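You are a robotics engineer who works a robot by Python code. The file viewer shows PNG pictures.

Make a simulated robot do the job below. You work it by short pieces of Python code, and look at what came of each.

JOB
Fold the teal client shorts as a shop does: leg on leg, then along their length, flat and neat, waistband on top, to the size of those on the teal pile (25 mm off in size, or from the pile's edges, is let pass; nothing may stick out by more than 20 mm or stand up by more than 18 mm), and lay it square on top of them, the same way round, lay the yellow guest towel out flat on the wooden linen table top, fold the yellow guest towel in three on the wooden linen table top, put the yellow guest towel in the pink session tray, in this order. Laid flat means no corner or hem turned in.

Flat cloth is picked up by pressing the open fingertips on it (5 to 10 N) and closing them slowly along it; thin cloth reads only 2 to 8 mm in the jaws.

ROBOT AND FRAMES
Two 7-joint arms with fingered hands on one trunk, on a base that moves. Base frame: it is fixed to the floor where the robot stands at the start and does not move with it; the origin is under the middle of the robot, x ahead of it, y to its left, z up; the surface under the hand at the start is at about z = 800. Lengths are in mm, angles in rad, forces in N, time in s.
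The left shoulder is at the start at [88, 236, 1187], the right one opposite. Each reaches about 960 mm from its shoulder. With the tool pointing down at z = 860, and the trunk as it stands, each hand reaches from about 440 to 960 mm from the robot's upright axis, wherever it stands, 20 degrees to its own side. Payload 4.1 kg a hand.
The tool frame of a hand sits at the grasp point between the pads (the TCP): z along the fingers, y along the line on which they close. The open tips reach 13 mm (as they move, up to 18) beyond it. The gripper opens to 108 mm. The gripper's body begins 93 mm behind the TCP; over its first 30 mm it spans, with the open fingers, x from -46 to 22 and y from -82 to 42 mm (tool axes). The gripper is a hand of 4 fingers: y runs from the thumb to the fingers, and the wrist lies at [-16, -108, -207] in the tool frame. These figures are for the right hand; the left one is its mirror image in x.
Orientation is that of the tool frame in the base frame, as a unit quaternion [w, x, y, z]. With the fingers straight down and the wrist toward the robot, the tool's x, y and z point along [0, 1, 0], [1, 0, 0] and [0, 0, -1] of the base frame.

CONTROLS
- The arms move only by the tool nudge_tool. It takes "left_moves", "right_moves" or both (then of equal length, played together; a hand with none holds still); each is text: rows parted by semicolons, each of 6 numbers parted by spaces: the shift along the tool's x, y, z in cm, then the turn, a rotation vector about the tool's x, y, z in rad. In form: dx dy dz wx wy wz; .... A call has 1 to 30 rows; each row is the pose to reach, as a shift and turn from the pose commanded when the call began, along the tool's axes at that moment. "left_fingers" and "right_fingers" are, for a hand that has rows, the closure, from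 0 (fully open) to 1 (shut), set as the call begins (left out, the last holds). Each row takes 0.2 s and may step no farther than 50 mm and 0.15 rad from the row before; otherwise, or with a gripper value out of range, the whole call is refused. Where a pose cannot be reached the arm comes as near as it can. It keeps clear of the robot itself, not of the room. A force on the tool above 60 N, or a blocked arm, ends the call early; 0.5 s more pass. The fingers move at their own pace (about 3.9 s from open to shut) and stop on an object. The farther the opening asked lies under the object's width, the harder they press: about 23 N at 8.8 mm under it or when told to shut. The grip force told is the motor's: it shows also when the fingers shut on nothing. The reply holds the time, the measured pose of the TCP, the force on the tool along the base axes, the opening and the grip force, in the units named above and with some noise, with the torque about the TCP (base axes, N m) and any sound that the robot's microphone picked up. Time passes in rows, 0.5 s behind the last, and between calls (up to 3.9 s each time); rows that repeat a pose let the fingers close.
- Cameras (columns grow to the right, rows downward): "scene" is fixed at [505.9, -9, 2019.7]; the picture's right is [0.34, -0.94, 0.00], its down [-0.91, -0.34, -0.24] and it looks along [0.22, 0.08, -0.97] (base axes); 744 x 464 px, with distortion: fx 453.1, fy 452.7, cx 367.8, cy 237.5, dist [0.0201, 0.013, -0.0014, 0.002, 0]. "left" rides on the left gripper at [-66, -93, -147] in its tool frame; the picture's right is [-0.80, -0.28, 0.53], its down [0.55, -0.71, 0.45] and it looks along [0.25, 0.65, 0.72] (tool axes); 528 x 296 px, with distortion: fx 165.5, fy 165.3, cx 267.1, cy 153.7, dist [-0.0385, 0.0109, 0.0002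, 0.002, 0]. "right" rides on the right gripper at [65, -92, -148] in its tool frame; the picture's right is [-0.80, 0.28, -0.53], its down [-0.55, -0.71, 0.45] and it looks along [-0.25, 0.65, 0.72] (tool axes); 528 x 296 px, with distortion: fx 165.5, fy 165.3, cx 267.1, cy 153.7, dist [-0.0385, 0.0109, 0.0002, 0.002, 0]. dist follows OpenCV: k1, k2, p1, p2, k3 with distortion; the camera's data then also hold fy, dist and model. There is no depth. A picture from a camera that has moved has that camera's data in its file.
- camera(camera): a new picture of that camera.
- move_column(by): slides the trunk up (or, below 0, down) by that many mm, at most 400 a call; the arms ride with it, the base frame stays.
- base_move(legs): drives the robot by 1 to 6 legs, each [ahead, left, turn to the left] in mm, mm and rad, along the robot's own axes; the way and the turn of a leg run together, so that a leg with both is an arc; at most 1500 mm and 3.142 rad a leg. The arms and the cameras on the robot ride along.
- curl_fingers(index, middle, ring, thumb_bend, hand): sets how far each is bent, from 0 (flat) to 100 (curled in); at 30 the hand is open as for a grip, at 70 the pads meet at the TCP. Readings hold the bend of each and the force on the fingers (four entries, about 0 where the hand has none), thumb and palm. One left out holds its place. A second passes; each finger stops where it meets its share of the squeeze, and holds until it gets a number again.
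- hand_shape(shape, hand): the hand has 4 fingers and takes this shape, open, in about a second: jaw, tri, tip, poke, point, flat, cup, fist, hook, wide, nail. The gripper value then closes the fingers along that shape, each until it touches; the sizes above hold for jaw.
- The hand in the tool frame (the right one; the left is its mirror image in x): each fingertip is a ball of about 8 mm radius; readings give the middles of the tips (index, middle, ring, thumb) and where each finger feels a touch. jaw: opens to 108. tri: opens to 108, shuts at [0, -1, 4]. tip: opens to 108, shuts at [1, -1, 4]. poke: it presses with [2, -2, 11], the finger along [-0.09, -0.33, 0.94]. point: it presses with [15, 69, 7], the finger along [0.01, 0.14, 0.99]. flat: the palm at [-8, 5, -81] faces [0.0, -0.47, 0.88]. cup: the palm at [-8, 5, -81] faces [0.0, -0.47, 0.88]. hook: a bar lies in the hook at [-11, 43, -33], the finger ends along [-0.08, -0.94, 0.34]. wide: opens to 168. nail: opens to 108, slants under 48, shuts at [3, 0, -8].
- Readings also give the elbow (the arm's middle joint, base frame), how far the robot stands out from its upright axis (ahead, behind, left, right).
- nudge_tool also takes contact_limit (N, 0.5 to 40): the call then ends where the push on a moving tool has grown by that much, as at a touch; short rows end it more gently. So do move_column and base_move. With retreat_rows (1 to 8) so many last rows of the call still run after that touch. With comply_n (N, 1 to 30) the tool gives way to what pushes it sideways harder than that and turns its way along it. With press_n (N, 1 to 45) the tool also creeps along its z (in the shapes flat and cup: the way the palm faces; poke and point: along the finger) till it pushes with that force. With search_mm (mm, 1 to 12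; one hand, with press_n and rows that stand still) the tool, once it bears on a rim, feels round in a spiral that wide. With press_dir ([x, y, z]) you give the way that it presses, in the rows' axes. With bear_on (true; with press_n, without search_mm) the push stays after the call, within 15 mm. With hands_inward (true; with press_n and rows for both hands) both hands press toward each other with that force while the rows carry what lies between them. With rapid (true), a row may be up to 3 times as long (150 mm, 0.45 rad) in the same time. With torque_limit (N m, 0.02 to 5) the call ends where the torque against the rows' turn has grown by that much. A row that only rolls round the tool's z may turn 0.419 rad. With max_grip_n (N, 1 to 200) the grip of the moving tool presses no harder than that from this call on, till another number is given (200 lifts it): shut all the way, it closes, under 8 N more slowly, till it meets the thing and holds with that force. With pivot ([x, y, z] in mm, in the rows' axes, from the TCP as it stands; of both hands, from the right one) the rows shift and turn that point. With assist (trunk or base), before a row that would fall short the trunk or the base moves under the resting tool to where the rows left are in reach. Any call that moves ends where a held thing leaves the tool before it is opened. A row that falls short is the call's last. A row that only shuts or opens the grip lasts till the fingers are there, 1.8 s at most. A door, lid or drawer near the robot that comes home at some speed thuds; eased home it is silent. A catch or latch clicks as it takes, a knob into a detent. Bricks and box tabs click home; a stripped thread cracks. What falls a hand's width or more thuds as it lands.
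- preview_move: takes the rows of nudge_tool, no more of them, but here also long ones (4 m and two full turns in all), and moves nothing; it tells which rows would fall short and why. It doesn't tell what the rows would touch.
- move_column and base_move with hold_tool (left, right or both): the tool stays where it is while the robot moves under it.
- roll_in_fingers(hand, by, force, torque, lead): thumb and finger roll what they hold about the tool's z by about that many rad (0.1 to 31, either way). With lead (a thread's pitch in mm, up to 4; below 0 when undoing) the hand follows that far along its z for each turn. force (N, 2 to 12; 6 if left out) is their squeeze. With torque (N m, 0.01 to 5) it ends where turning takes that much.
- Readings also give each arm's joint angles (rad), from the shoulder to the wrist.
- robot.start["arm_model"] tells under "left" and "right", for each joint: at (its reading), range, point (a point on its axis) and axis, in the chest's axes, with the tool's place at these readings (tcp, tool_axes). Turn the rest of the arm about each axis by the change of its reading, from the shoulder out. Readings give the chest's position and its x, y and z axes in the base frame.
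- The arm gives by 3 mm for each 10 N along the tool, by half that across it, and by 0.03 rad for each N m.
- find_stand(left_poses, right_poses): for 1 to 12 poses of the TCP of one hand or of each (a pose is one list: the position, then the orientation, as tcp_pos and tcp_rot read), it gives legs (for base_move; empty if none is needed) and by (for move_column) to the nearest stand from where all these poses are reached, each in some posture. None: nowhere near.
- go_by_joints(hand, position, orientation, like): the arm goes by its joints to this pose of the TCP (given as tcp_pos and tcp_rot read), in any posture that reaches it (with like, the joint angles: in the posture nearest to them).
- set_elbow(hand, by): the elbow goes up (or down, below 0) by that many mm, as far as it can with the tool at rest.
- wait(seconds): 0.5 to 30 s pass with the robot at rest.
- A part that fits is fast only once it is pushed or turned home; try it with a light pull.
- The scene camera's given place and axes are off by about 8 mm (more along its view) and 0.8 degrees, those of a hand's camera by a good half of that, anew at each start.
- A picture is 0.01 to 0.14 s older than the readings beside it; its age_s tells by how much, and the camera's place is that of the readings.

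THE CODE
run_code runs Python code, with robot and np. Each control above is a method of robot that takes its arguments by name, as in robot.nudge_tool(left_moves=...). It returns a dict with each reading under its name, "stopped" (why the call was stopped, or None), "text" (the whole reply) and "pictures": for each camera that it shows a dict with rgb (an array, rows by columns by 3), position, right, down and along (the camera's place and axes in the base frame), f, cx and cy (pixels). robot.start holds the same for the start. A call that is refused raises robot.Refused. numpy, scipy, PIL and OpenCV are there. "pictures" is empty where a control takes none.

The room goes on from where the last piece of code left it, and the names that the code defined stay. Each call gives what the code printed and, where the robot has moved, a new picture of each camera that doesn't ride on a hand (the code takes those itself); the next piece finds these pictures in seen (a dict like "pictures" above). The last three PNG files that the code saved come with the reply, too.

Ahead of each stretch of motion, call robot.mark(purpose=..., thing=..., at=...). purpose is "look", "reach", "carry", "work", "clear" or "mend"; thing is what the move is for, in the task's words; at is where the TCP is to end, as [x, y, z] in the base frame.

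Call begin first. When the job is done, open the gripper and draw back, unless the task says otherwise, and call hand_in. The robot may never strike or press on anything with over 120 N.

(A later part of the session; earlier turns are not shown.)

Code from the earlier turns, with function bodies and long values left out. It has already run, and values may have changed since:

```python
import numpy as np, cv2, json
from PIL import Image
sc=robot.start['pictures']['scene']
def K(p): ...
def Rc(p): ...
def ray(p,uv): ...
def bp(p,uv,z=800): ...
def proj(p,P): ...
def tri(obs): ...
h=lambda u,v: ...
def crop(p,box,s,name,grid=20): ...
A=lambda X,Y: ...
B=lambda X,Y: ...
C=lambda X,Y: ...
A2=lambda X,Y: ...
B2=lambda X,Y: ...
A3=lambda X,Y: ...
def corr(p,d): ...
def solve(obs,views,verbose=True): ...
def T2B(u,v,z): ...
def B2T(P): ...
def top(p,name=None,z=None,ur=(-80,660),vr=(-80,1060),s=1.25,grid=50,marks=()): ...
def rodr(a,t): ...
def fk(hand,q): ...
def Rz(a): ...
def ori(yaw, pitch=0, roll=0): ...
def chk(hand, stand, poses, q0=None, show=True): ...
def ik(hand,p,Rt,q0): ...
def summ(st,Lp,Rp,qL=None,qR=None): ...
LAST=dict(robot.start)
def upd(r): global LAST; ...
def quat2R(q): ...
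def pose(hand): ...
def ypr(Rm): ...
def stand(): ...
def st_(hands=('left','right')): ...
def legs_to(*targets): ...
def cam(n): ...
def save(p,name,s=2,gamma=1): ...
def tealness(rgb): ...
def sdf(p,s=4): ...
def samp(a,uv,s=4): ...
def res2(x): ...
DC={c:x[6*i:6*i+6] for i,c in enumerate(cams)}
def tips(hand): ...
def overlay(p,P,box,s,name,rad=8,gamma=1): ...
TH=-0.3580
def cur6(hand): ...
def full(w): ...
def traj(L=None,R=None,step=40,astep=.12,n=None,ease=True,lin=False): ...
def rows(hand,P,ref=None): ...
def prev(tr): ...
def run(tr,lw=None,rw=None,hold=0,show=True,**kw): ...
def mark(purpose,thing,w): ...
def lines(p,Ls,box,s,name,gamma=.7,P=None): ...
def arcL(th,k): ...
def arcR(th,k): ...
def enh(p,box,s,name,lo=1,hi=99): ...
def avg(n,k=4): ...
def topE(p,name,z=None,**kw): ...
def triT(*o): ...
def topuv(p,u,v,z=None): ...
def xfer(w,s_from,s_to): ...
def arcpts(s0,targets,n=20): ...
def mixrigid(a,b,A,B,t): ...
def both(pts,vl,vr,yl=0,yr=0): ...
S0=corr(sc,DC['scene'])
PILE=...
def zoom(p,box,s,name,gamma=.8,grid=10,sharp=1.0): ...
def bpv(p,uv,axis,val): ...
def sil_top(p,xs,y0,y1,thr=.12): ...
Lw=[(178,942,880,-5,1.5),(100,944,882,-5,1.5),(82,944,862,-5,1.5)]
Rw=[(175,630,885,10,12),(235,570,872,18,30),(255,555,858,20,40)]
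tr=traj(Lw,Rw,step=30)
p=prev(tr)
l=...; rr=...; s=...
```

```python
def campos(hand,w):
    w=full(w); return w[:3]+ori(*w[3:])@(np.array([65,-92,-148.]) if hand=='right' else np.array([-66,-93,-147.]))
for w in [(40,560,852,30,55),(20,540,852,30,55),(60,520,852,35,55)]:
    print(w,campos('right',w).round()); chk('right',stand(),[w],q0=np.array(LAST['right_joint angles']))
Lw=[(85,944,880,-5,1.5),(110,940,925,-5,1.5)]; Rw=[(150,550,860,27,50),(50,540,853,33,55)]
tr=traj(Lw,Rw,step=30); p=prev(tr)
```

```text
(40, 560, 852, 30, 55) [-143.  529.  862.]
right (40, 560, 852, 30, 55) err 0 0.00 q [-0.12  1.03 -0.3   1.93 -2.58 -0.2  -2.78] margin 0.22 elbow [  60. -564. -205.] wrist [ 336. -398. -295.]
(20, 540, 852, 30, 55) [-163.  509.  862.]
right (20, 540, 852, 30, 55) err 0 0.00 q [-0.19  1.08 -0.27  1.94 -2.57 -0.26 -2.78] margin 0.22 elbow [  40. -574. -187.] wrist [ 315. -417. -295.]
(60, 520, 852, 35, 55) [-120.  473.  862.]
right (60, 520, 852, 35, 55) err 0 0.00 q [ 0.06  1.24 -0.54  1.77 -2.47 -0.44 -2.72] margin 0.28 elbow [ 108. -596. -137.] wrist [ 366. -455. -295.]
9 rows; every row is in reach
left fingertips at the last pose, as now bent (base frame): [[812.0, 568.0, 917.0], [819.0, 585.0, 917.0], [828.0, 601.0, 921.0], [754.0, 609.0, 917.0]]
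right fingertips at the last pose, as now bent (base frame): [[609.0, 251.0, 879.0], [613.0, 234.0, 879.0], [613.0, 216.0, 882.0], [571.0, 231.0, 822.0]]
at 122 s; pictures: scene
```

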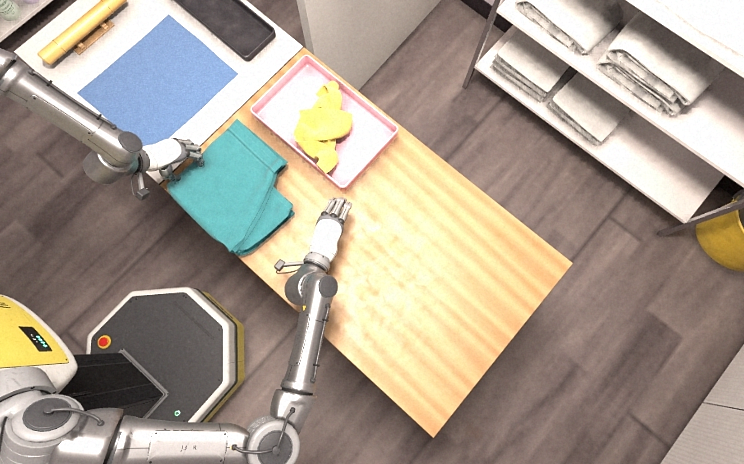

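```python
mark('look','teal client shorts',Rw[-1]); r=run(traj(Lw,[(150,550,862,27,50),(50,540,853,33,55)],step=30),rw=25)
l=avg('left'); rr=avg('right'); s=avg('scene')
def virt(p,heading,elev,name,f=900,W=1400,H=420,Ls=(),gamma=.7):
    a=np.radians(heading)+TH; e=np.radians(elev)
    al=np.array([np.cos(a)*np.cos(e),np.sin(a)*np.cos(e),np.sin(e)]); ri=np.array([np.sin(a),-np.cos(a),0]); dn=np.cross(al,ri)
    xx,yy=np.meshgrid((np.arange(W)-W/2)/f,(np.arange(H)-H/2)/f)
    P=np.array(p['position'])+100*(al+xx.reshape(-1,1)*ri+yy.reshape(-1,1)*dn)
    uv=proj(p,P).astype(np.float32).reshape(H,W,2)
    im=cv2.remap((255*(p['rgb']/255.)**gamma).astype(np.uint8),uv[...,0],uv[...,1],cv2.INTER_CUBIC)
    for i,Ln in enumerate(Ls):
        c=(np.array([T2B(*q) for q in Ln])-p['position'])@np.array([ri,dn,al]).T
        cv2.polylines(im,[(c[:,:2]/c[:,2:]*f+[W/2,H/2]).astype(np.int32)],False,[(255,0,255),(255,0,0),(0,0,255),(0,160,0)][i%4],1)
    Image.fromarray(im).save(name)
print(B2T(rr['position']))
box=lambda z:[(280,765,z),(203,745,z),(203,660,z),(5,685,z),(5,953,z),(280,953,z),(280,765,z)]
virt(rr,50,-3,'a.png',f=1300,Ls=[box(857),box(833)]); virt(rr,50,-3,'b.png',f=1300); save(rr,'c.png')
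```

```text
t 124.4 stand [-501.1  819.9    1.3 1176.9]
  left [109.4 940.6 920.2] ypr [-5.   1.4 -0.1] F [-0.6  1.1 -1.1] w 54.6 g 0.0 ff [0.0, 0.0, 0.1, 0.1, 0.0, 0.0] q [ 1.98  0.8  -2.13  1.88 -2.13  0.73 -1.41]
  right [ 50.3 539.8 853.3] ypr [33.  55.3  0.1] F [-0.6  0.6  0.8] w 25.9 g 0.1 ff [0.0, 0.1, 0.0, 0.1, 0.0, 0.1] q [-0.06  1.12 -0.34  1.88 -2.65 -0.28 -2.64]
[-126.40115453  496.533865    865.06624773]
at 124 s; pictures: scene, a.png, b.png, c.png
```

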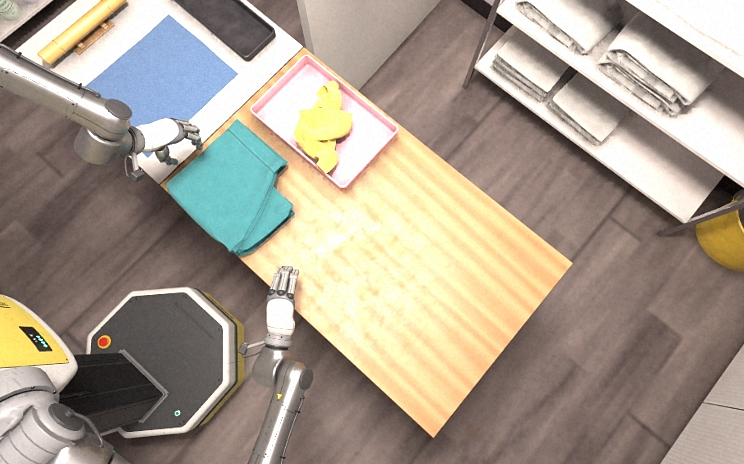

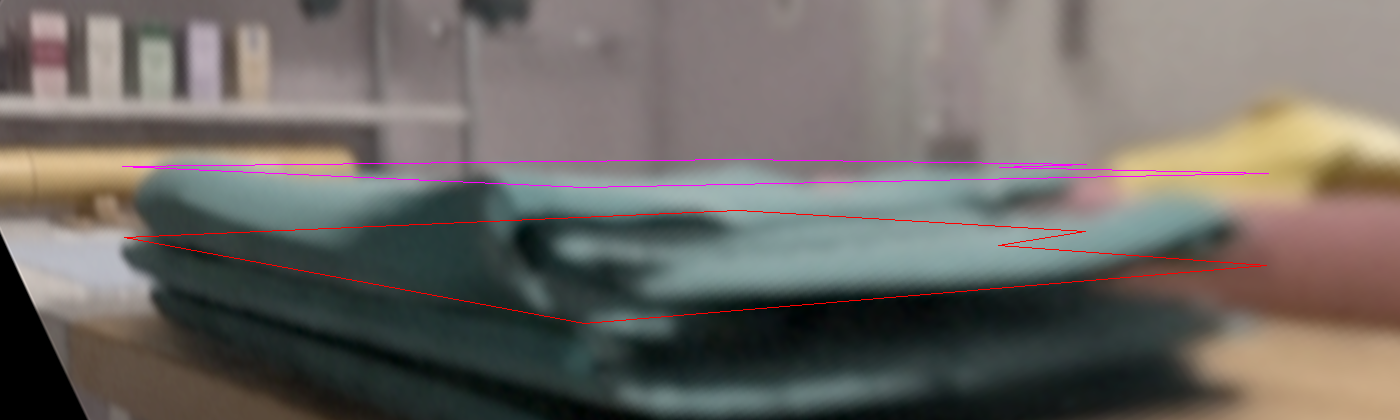

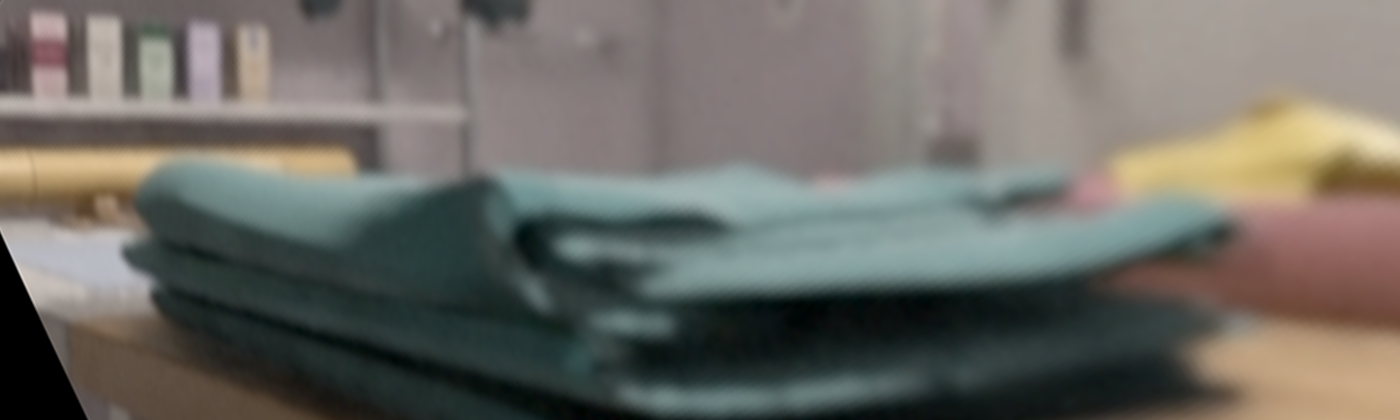

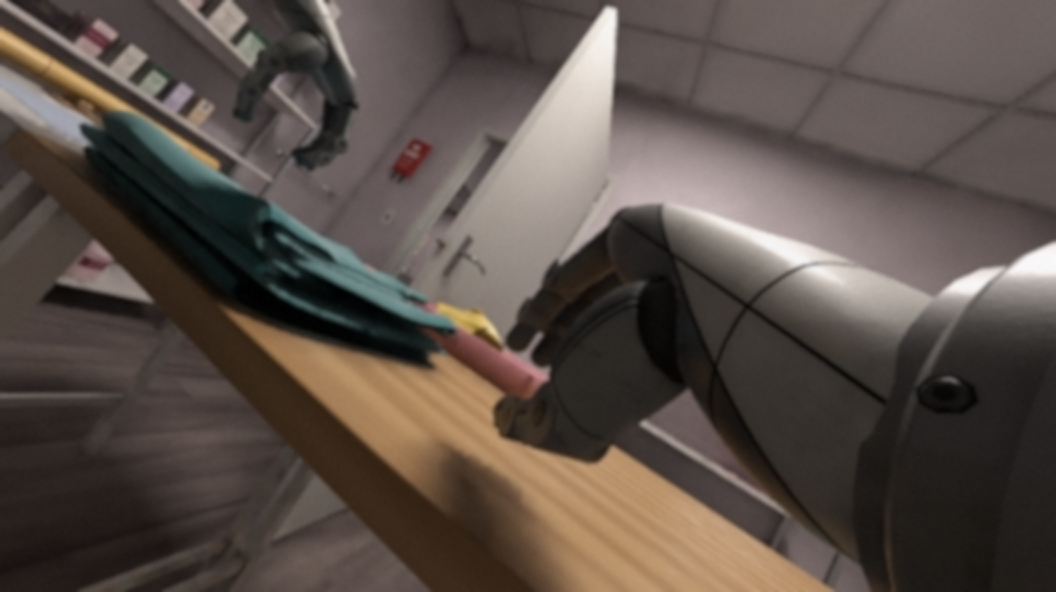

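```python
S0a=corr(sc,DC['scene'])
def outline(p,z,ur=(-40,320),vr=(620,1000)):
    raw=top(p,None,z=z,ur=ur,vr=vr,s=2,grid=0); T=tealness(cv2.GaussianBlur(raw,(0,0),1)); m=T>.18
    n,lab=cv2.connectedComponents(m.astype(np.uint8)); m=lab==lab[int((ur[1]-140)*2),int((vr[1]-830)*2)]
    for v in (950,930,910,880,850,820,790,770,740,715,695,675):
        c=np.where(m[:,int((vr[1]-v)*2)])[0]
        if len(c): print('v',v,'u',ur[1]-c.max()/2,ur[1]-c.min()/2,end=' | ')
    print()
    for u in (15,50,100,150,180,230,265):
        c=np.where(m[int((ur[1]-u)*2)])[0]; print('u',u,'v',vr[1]-c.max()/2,vr[1]-c.min()/2,end=' | ')
    print()
outline(S0a,826); outline(s,844)
top(s,'c.png',z=844,ur=(-40,360),vr=(620,1020),s=2.5,grid=20,marks=[PILE])
```

```text
v 950 u 6.0 279.0 | v 930 u 3.0 280.0 | v 910 u 1.0 280.0 | v 880 u 0.5 279.5 | v 850 u 1.0 278.0 | v 820 u 2.0 276.5 | v 790 u 39.5 274.5 | v 770 u 59.0 271.0 | v 740 u 50.5 202.0 | v 715 u 4.5 203.0 | v 695 u 3.5 204.0 | v 675 u 13.5 203.0 | 
u 15 v 674.0 958.0 | u 50 v 662.0 959.5 | u 100 v 656.5 959.0 | u 150 v 653.5 959.0 | u 180 v 651.5 959.5 | u 230 v 763.0 960.0 | u 265 v 766.0 961.5 | 
v 950 u 12.0 279.0 | v 930 u 5.0 278.5 | v 910 u 2.0 279.0 | v 880 u -1.0 279.5 | v 850 u -3.5 279.5 | v 820 u -4.5 280.0 | v 790 u -5.0 280.0 | v 770 u -4.5 280.0 | v 740 u -2.0 205.5 | v 715 u -0.5 201.0 | v 695 u 0.0 201.0 | v 675 u 9.5 201.5 | 
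u 15 v 669.5 956.0 | u 50 v 657.0 960.0 | u 100 v 653.0 957.0 | u 150 v 649.5 953.5 | u 180 v 646.0 955.5 | u 230 v 754.5 952.5 | u 265 v 758.5 954.5 |
at 124 s; pictures: c.png
```

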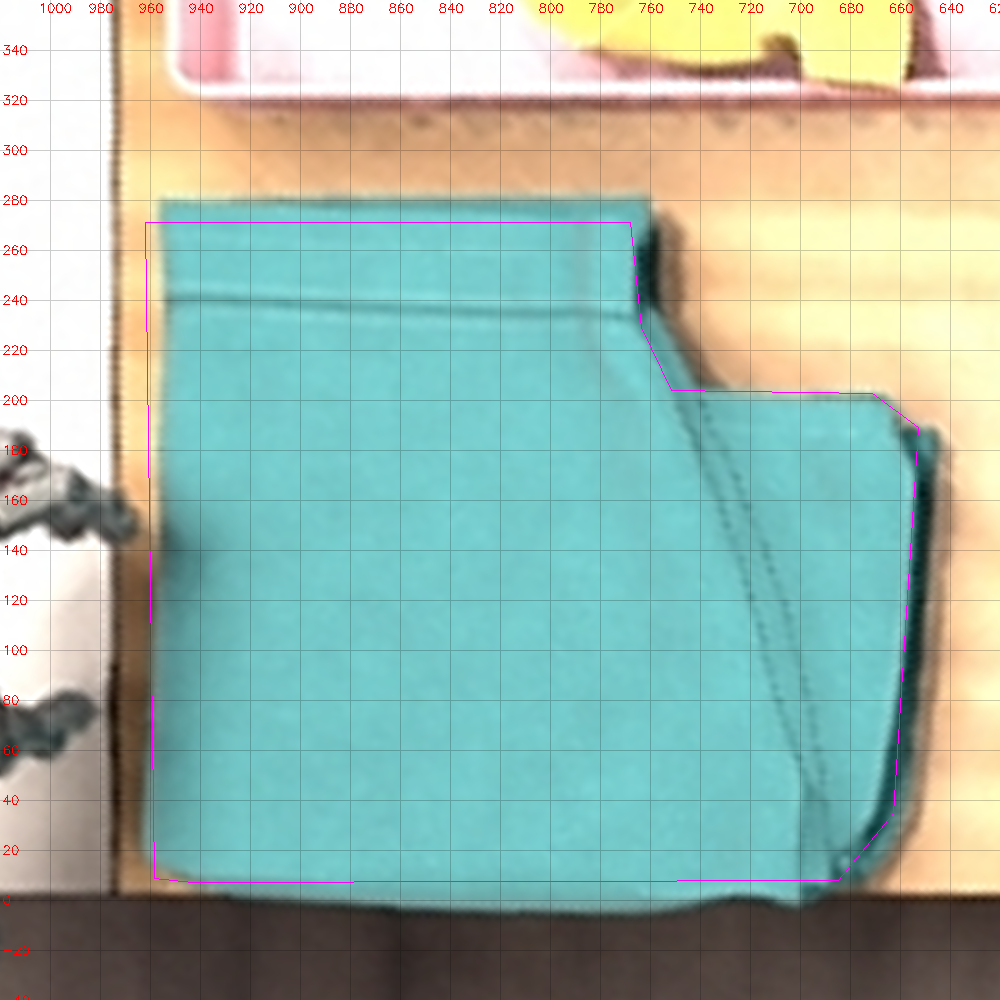

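```python
Lw=[(30,912,900,-2,0),(-9,900,880,0,-2),(-8,900,856,0,-2)]
Rw=[(10,640,895,12,20),(-9,722,884,0,-2),(-8,724,856,0,-2)]
tr=traj(Lw,Rw,step=30); p=prev(tr)
if 'every row is in reach' in p['text']:
    mark('work','teal client shorts',Rw[-1]); r=run(tr,lw=25)
    dz='0 0 .2 0 0 0;'+';'.join(['0 0 .3 0 0 0']*7)
    r=upd(robot.nudge_tool(left_moves=dz,right_moves=dz,press_n=12)); st_(); print(B2T(tips('left')).round(1),B2T(tips('right')).round(1))
    l=avg('left'); rr=avg('right'); s=avg('scene')
    save(l,'a.png',gamma=.7); save(rr,'b.png',gamma=.7)
```

```text
14 rows; every row is in reach
left fingertips at the last pose, as now bent (base frame): [[689.0, 575.0, 851.0], [696.0, 592.0, 851.0], [703.0, 609.0, 855.0], [627.0, 611.0, 854.0]]
right fingertips at the last pose, as now bent (base frame): [[619.0, 431.0, 850.0], [614.0, 414.0, 849.0], [608.0, 398.0, 854.0], [578.0, 437.0, 853.0]]
t 127.8 stand [-501.1  819.9    1.3 1177.5]
  left [ -8.3 900.8 856.2] ypr [-0.3 -1.8  0.3] F [ 1.3 -0.5  1. ] w 24.5 g 0.1 ff [0.0, 0.0, 0.1, 0.0, 0.0, 0.1] q [ 1.86  0.63 -2.03  2.14 -2.28  1.08 -0.98]
  right [ -8.4 724.5 855. ] ypr [ 0.1 -2.1 -0.4] F [-1.2  0.5  2.5] w 25.9 g 0.0 ff [0.0, 0.0, 0.0, 0.0, 0.0, 0.0] q [ 0.65  0.64 -0.64  2.24 -2.66  1.86 -2.09]
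t 130.0 stand [-501.1  819.9    1.3 1177.7]
  left [ -8.8 900.5 849. ] ypr [-0.3 -1.3  0.2] F [-0.9  2.6 15.3] w 24.5 g 0.0 ff [0.1, 0.1, 0.0, 0.1, 0.0, 0.0] q [ 1.84  0.62 -2.03  2.13 -2.31  1.09 -0.96]
  right [ -9.  725.4 847.4] ypr [ 0.2 -1.5 -0.2] F [-0.5  1.2 10.3] w 26.6 g 0.0 ff [0.1, 0.1, 0.0, 0.0, 0.0, 0.0] q [ 0.64  0.64 -0.66  2.23 -2.68  1.83 -2.08]
[[  9.6 892.2 843.8]
 [ 11.4 910.4 843.6]
 [ 11.8 927.4 848.4]
 [-30.5 901.8 846.4]] [[ 10.4 735.1 843.2]
 [ 10.4 715.8 842.5]
 [ 12.7 698.4 847.1]
 [-28.9 724.1 845.4]]
at 130 s; pictures: scene, a.png, b.png
```

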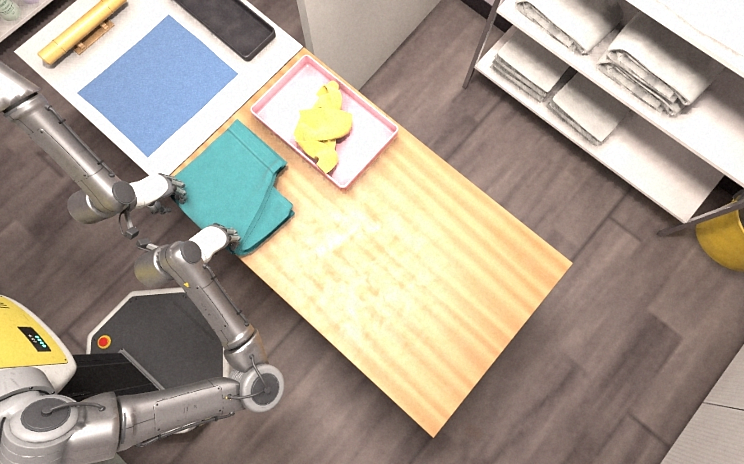

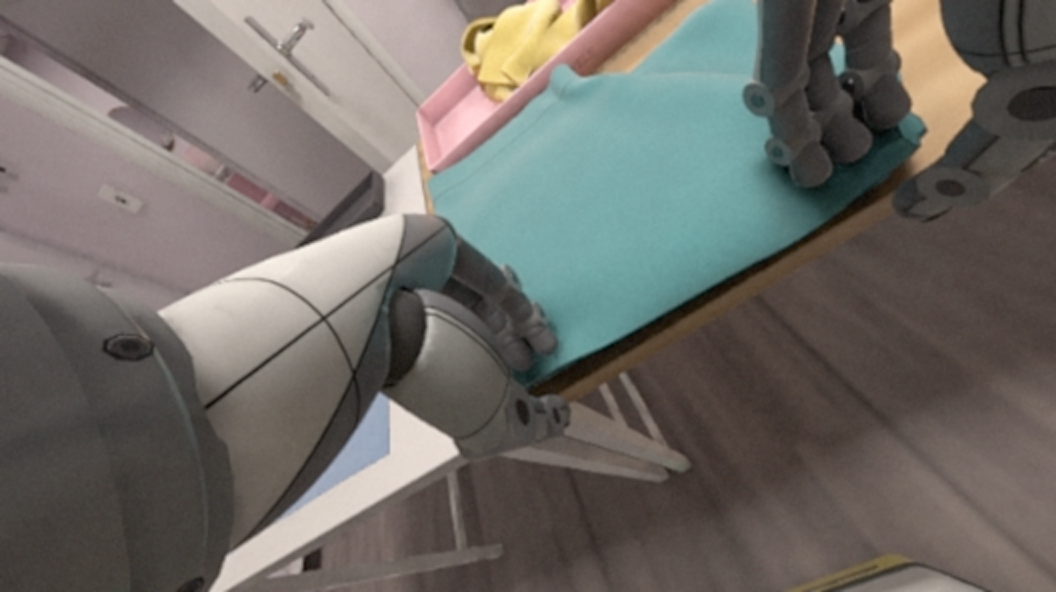

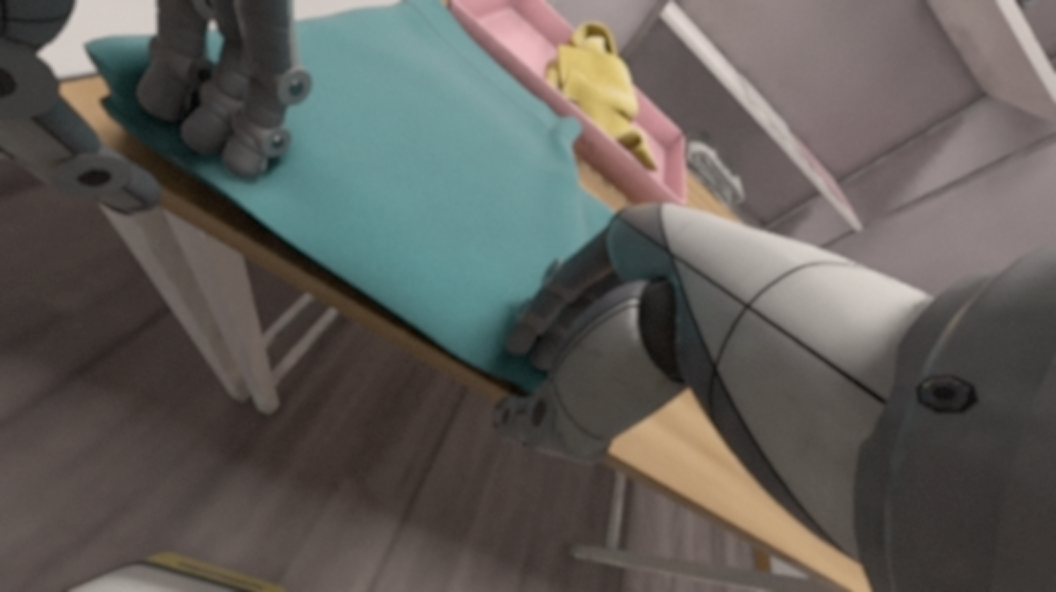

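```python
Lw=[(-8,900,880,0,-2),(-8,888,886,0,-2),(-8,826,880,0,-2),(-7,820,861,0,-2)]
Rw=[(15,725,884,0,0),(165,750,892,3,0),(230,780,878,5,1),(232,782,858,5,1)]
tr=traj(Lw,Rw,step=35); p=prev(tr)
if 'every row is in reach' in p['text']:
    mark('work','teal client shorts',Rw[-1]); r=run(tr)
    dz='0 0 .2 0 0 0;'+';'.join(['0 0 .3 0 0 0']*11)
    r=upd(robot.nudge_tool(left_moves=dz,right_moves=dz,press_n=14)); st_(); print(B2T(tips('left')).round(1),B2T(tips('right')).round(1))
    Lw=[(-6,822,885,0,0),(20,860,935,0,0)]; Rw=[(228,778,885,5,1),(215,690,935,5,5)]
    mark('clear','teal client shorts',Rw[-1]); r=run(traj(Lw,Rw,step=30))
    l=avg('left'); rr=avg('right'); s=avg('scene')
    save(l,'a.png',gamma=.7); save(rr,'b.png',gamma=.7); top(s,'c.png',z=844,ur=(-40,360),vr=(620,1020),s=2.5,grid=20,marks=[PILE])
```

```text
11 rows; every row is in reach
left fingertips at the last pose, as now bent (base frame): [[648.0, 505.0, 852.0], [655.0, 522.0, 851.0], [662.0, 537.0, 856.0], [614.0, 528.0, 855.0]]
right fingertips at the last pose, as now bent (base frame): [[864.0, 402.0, 847.0], [859.0, 384.0, 847.0], [856.0, 367.0, 851.0], [822.0, 403.0, 848.0]]
t 132.7 stand [-501.1  819.9    1.3 1178.8]
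  left [ -6.4 819.9 857. ] ypr [ 0.3 -2.5  0.1] F [-0.   1.8  1.6] w 25.5 g 0.0 ff [0.0, 0.1, 0.1, 0.1, 0.0, 0.0] q [ 1.87  0.45 -1.94  1.98 -2.15  1.11 -0.99]
  right [233.  780.6 851.6] ypr [ 4.8  0.4 -0. ] F [-1.6 -1.9  2. ] w 26.2 g 0.0 ff [0.0, 0.1, 0.0, 0.0, 0.0, 0.0] q [ 1.06  0.53 -0.85  1.36 -2.5   1.28 -2.31]
t 135.5 stand [-501.1  819.9    1.3 1178.8]
  left [ -7.  820.2 849.4] ypr [ 0.3 -1.9 -0.2] F [-1.4  0.9 13.7] w 26.2 g 0.1 ff [0.0, 0.0, 0.1, 0.0, 0.1, 0.1] q [ 1.85  0.44 -1.94  1.98 -2.18  1.12 -0.97]
  right [234.1 780.9 848.4] ypr [4.8 1.1 0.2] F [ 1.3 -0.5 14.5] w 22.0 g 0.7 ff [0.1, 0.0, 0.1, 0.0, 0.1, 0.0] q [ 1.05  0.53 -0.85  1.35 -2.51  1.26 -2.31]
[[ 12.7 811.2 845.1]
 [ 13.1 831.  844.8]
 [ 13.3 847.3 848.4]
 [-28.8 821.2 847. ]] [[251.4 790.1 845.2]
 [251.7 771.9 844.3]
 [250.7 755.4 848.6]
 [218.2 779.5 845.8]]
t 137.2 stand [-501.1  819.9    1.3 1177.5]
  left [ 21.2 859.7 929.5] ypr [-0.2 -0.7  0.4] F [ 1.  -0.4 -0.3] w 25.2 g 0.2 ff [0.1, 0.0, 0.0, 0.0, 0.0, 0.0] q [ 1.99  0.65 -1.94  2.05 -2.06  1.05 -1.15]
  right [214.8 690.  927.3] ypr [ 4.9  4.1 -0.3] F [-1.6  1.   0.5] w 23.4 g 0.1 ff [0.0, 0.0, 0.0, 0.0, 0.0, 0.1] q [ 1.03  0.79 -0.76  1.62 -2.39  1.33 -2.34]
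at 137 s; pictures: scene, a.png, b.png, c.png
```

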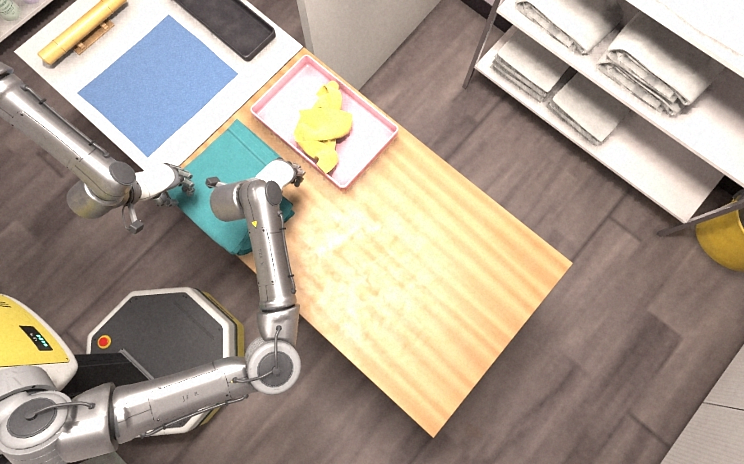

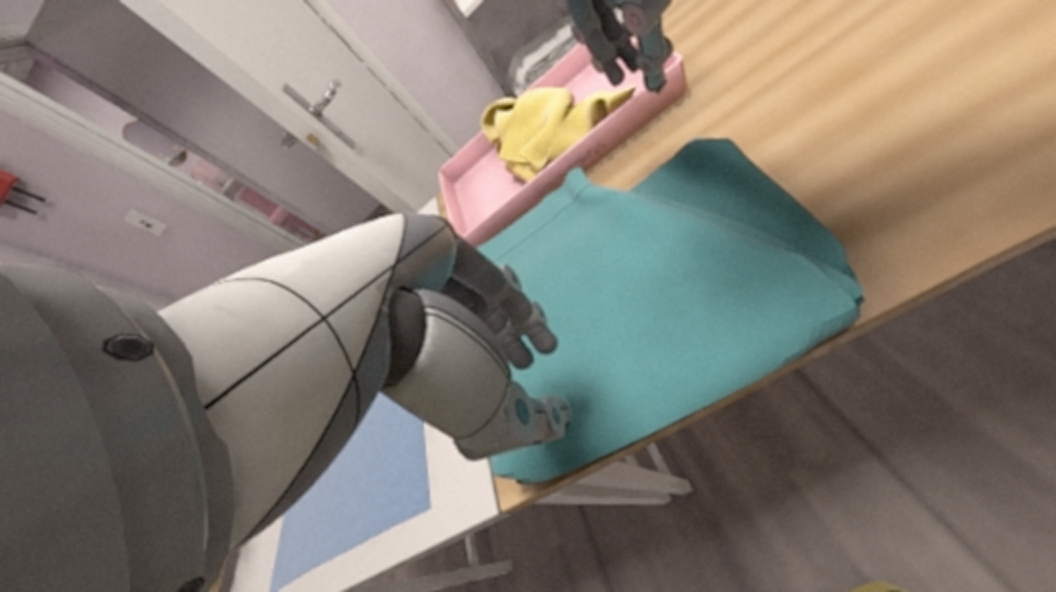

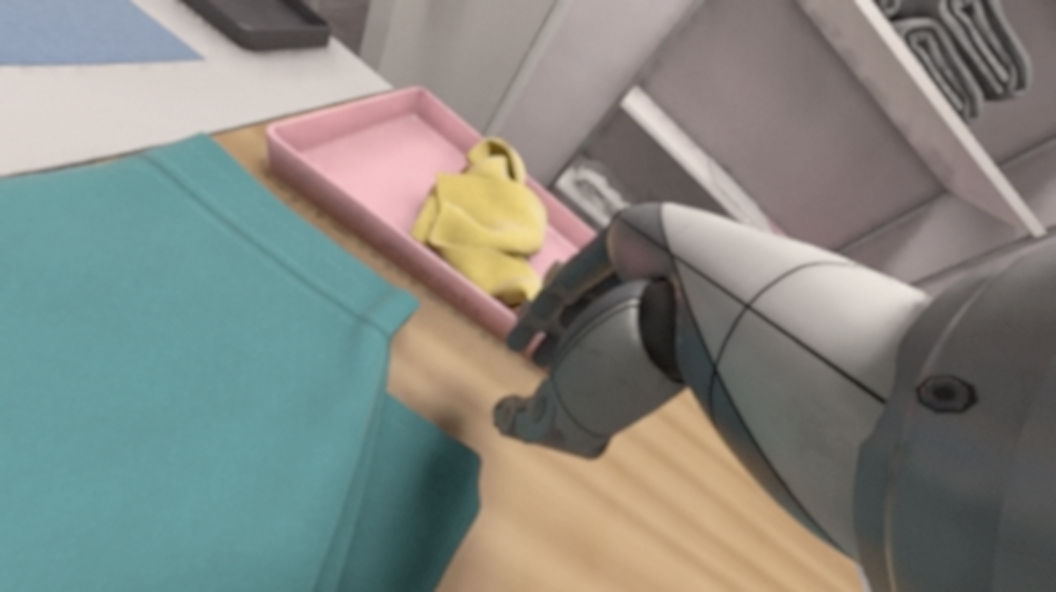

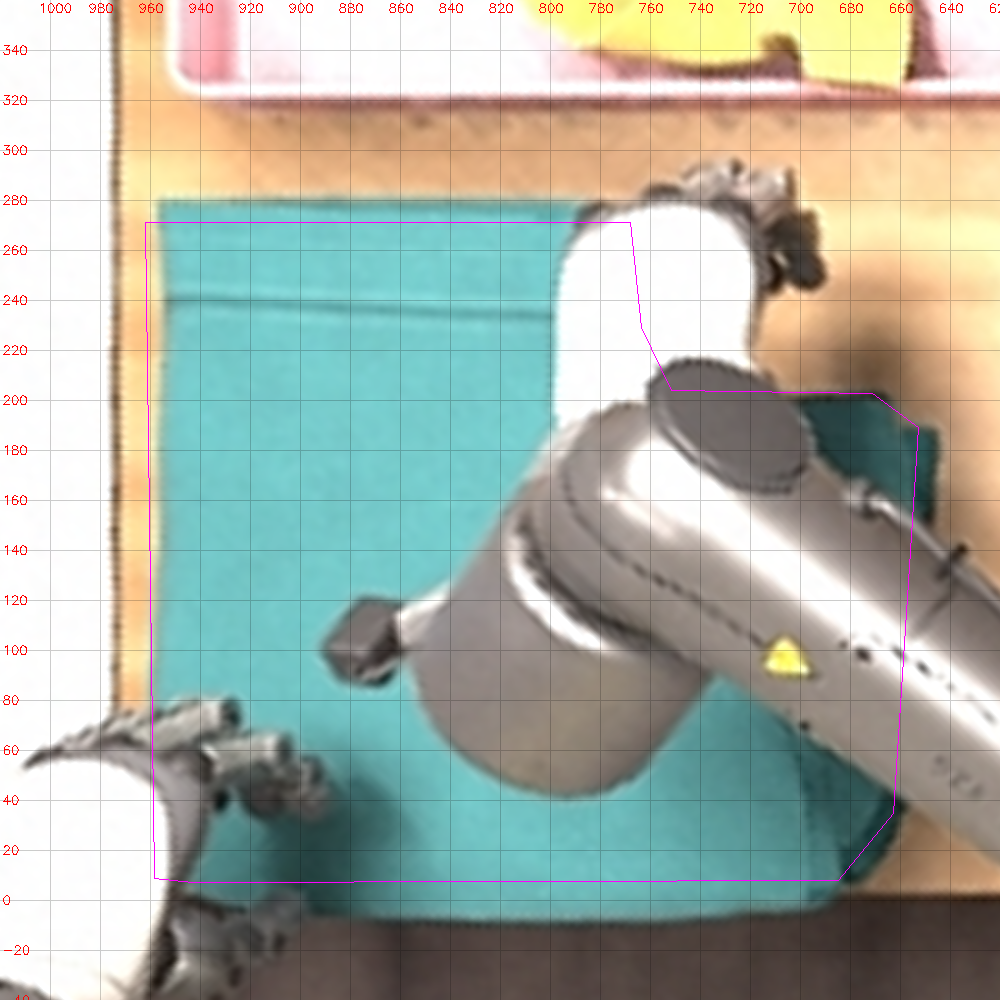

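```python
zoom(l,(225,25,335,115),10,'a.png',gamma=1.2); zoom(rr,(170,55,290,185),9,'b.png',gamma=1.1); zoom(s,(280,70,370,185),9,'c.png',gamma=4,sharp=1.5)
```

```text
at 137 s; pictures: a.png, b.png, c.png
```

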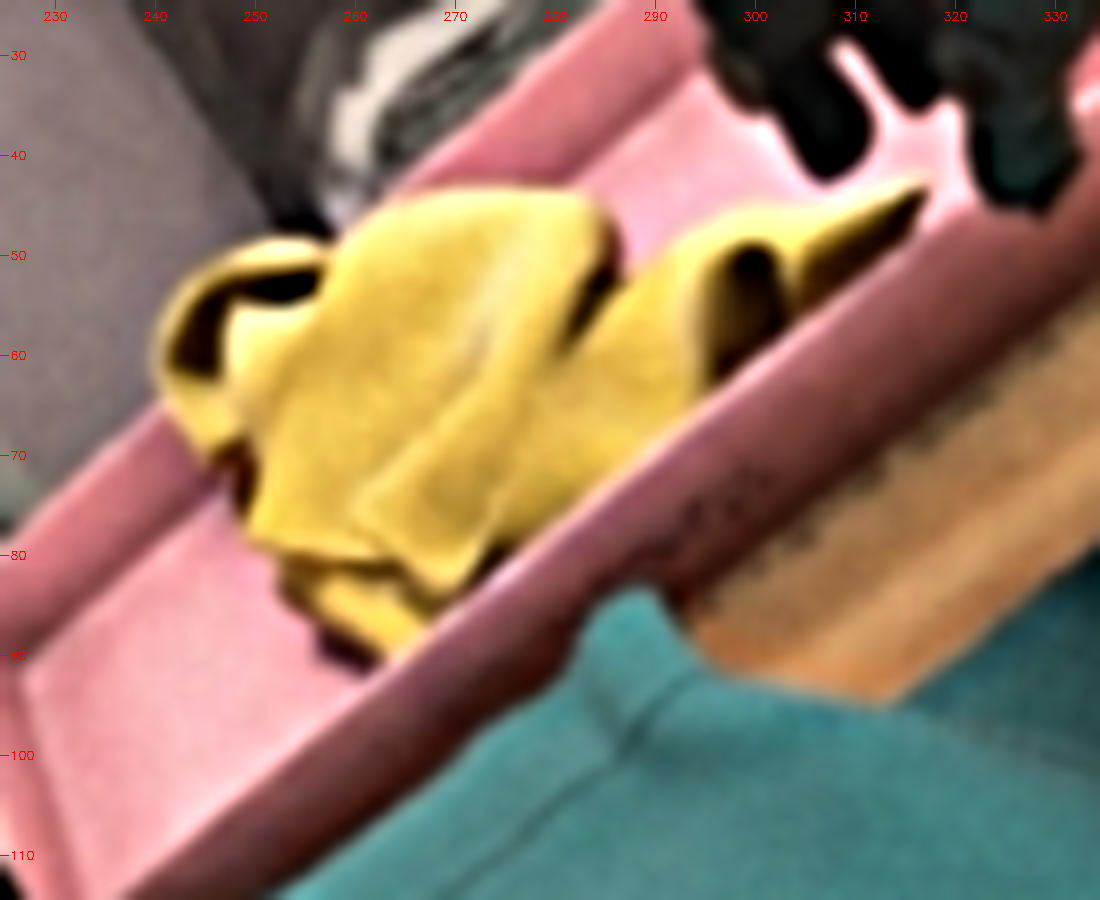

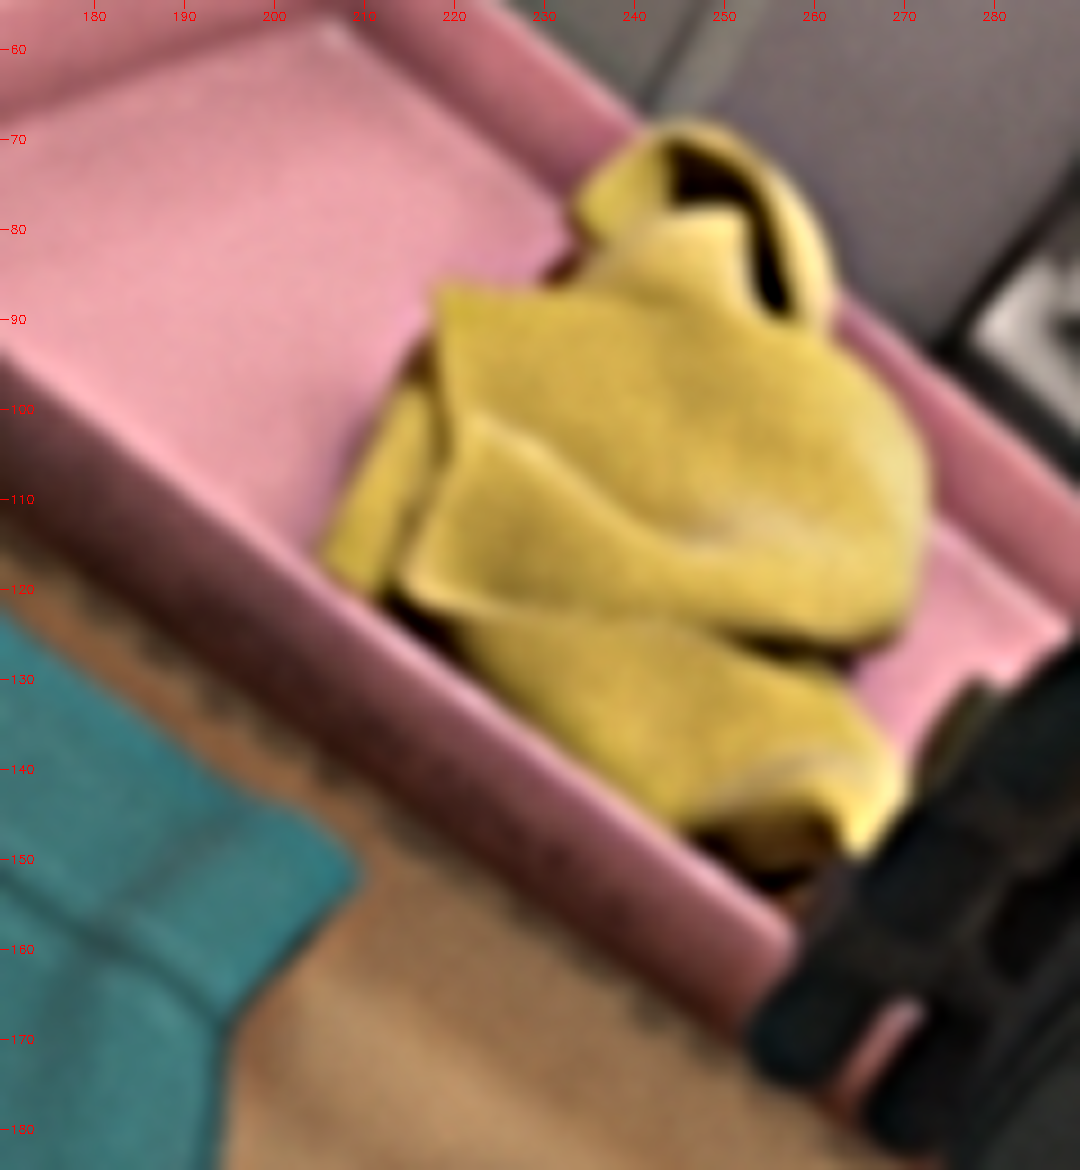

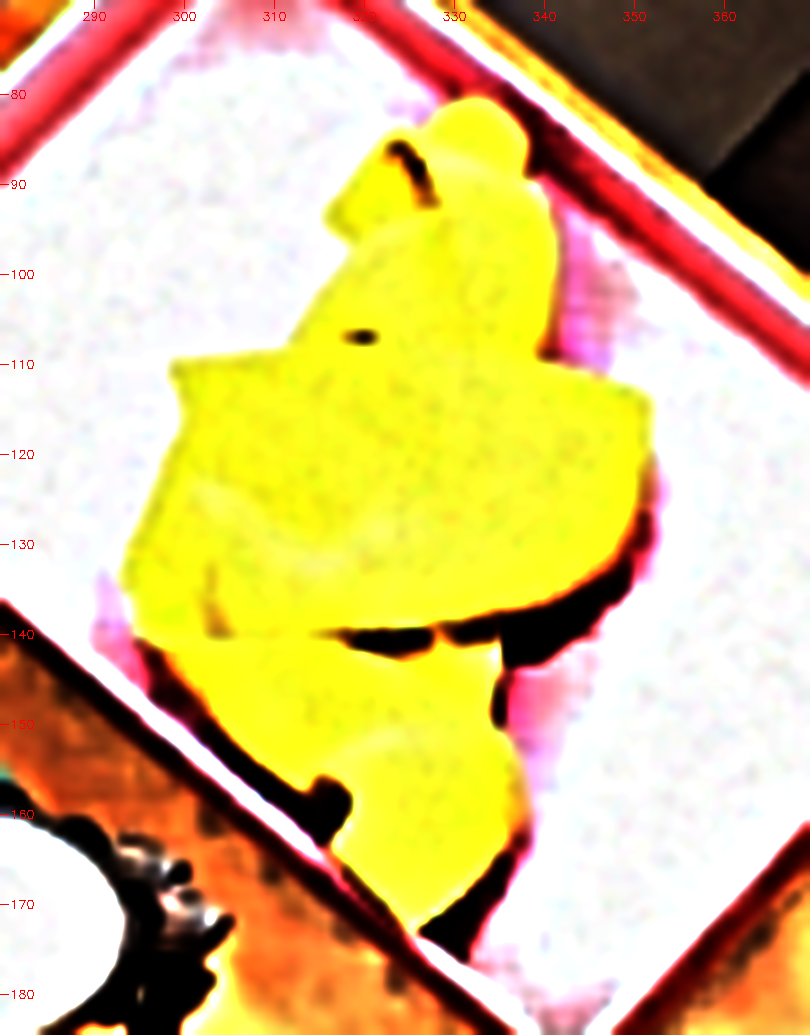

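```python
print('waist corner',triT((l,(289.5,84)),(rr,(209.5,151.5))))
print('A',triT((s,(298.5,110)),(l,(249.5,78.5)),(rr,(218,86))))
print('B',triT((s,(325.5,173)),(l,(317,43))))
print('C?',triT((s,(316,94)),(rr,(233.5,78)),(l,(245.5,71))))
print('A-edge wave',triT((l,(260.5,75.5)),(rr,(222,100.5))),'A-edge end',triT((l,(269,83.5)),(rr,(214.5,120)),(s,(303.5,140))))
print('A other edge',triT((s,(352,114)),(rr,(270,100))))
print('B arch',triT((s,(317,157)),(l,(299.5,49)),(rr,(258,145))))
print('B edge',triT((s,(316.5,163.5)),(l,(304,55))))
def ytop(p,name,z,**kw):
    q=dict(p); q['rgb']=p['rgb']; return top(q,name,z=z,**kw)
q=dict(s); q['rgb']=np.clip((s['rgb'][...,2:3].astype(float)-90)*3,0,255).astype(np.uint8).repeat(3,2)
top(q,'a.png',z=850,ur=(300,600),vr=(600,900),s=3.5,grid=20)
top(rr,'b.png',z=850,ur=(300,600),vr=(600,900),s=3.5,grid=20)
```

```text
waist corner (array([269.3, 763.2, 850.7]), [[-0.0, 0.0], [0.1, 0.1]])
A (array([410.7, 837.9, 856.2]), [[0.1, 0.2], [-0.4, -0.0], [0.0, 0.3]])
B (array([324.7, 657.1, 854.5]), [[-0.1, -0.3], [0.4, -0.0]])
C? (array([481.5, 837.4, 851.6]), [[0.2, 0.1], [-0.7, 0.2], [-0.2, -0.5]])
A-edge wave (array([375.7, 807.4, 859.4]), [[-0.7, -0.1], [0.2, 1.1]]) A-edge end (array([365.7, 794.9, 820.5]), [[3.0, 0.9], [3.3, 0.9], [-2.9, -3.4]])
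A other edge (array([505.6, 728.6, 853.5]), [[-1.5, -2.7], [1.2, 3.1]])
B arch (array([338.7, 700.5, 863.2]), [[-0.1, 0.9], [-1.7, 1.8], [2.4, 0.4]])
B edge (array([328.8, 694.3, 850.1]), [[0.1, 0.2], [-0.2, 0.0]])
at 137 s; pictures: a.png, b.png
```

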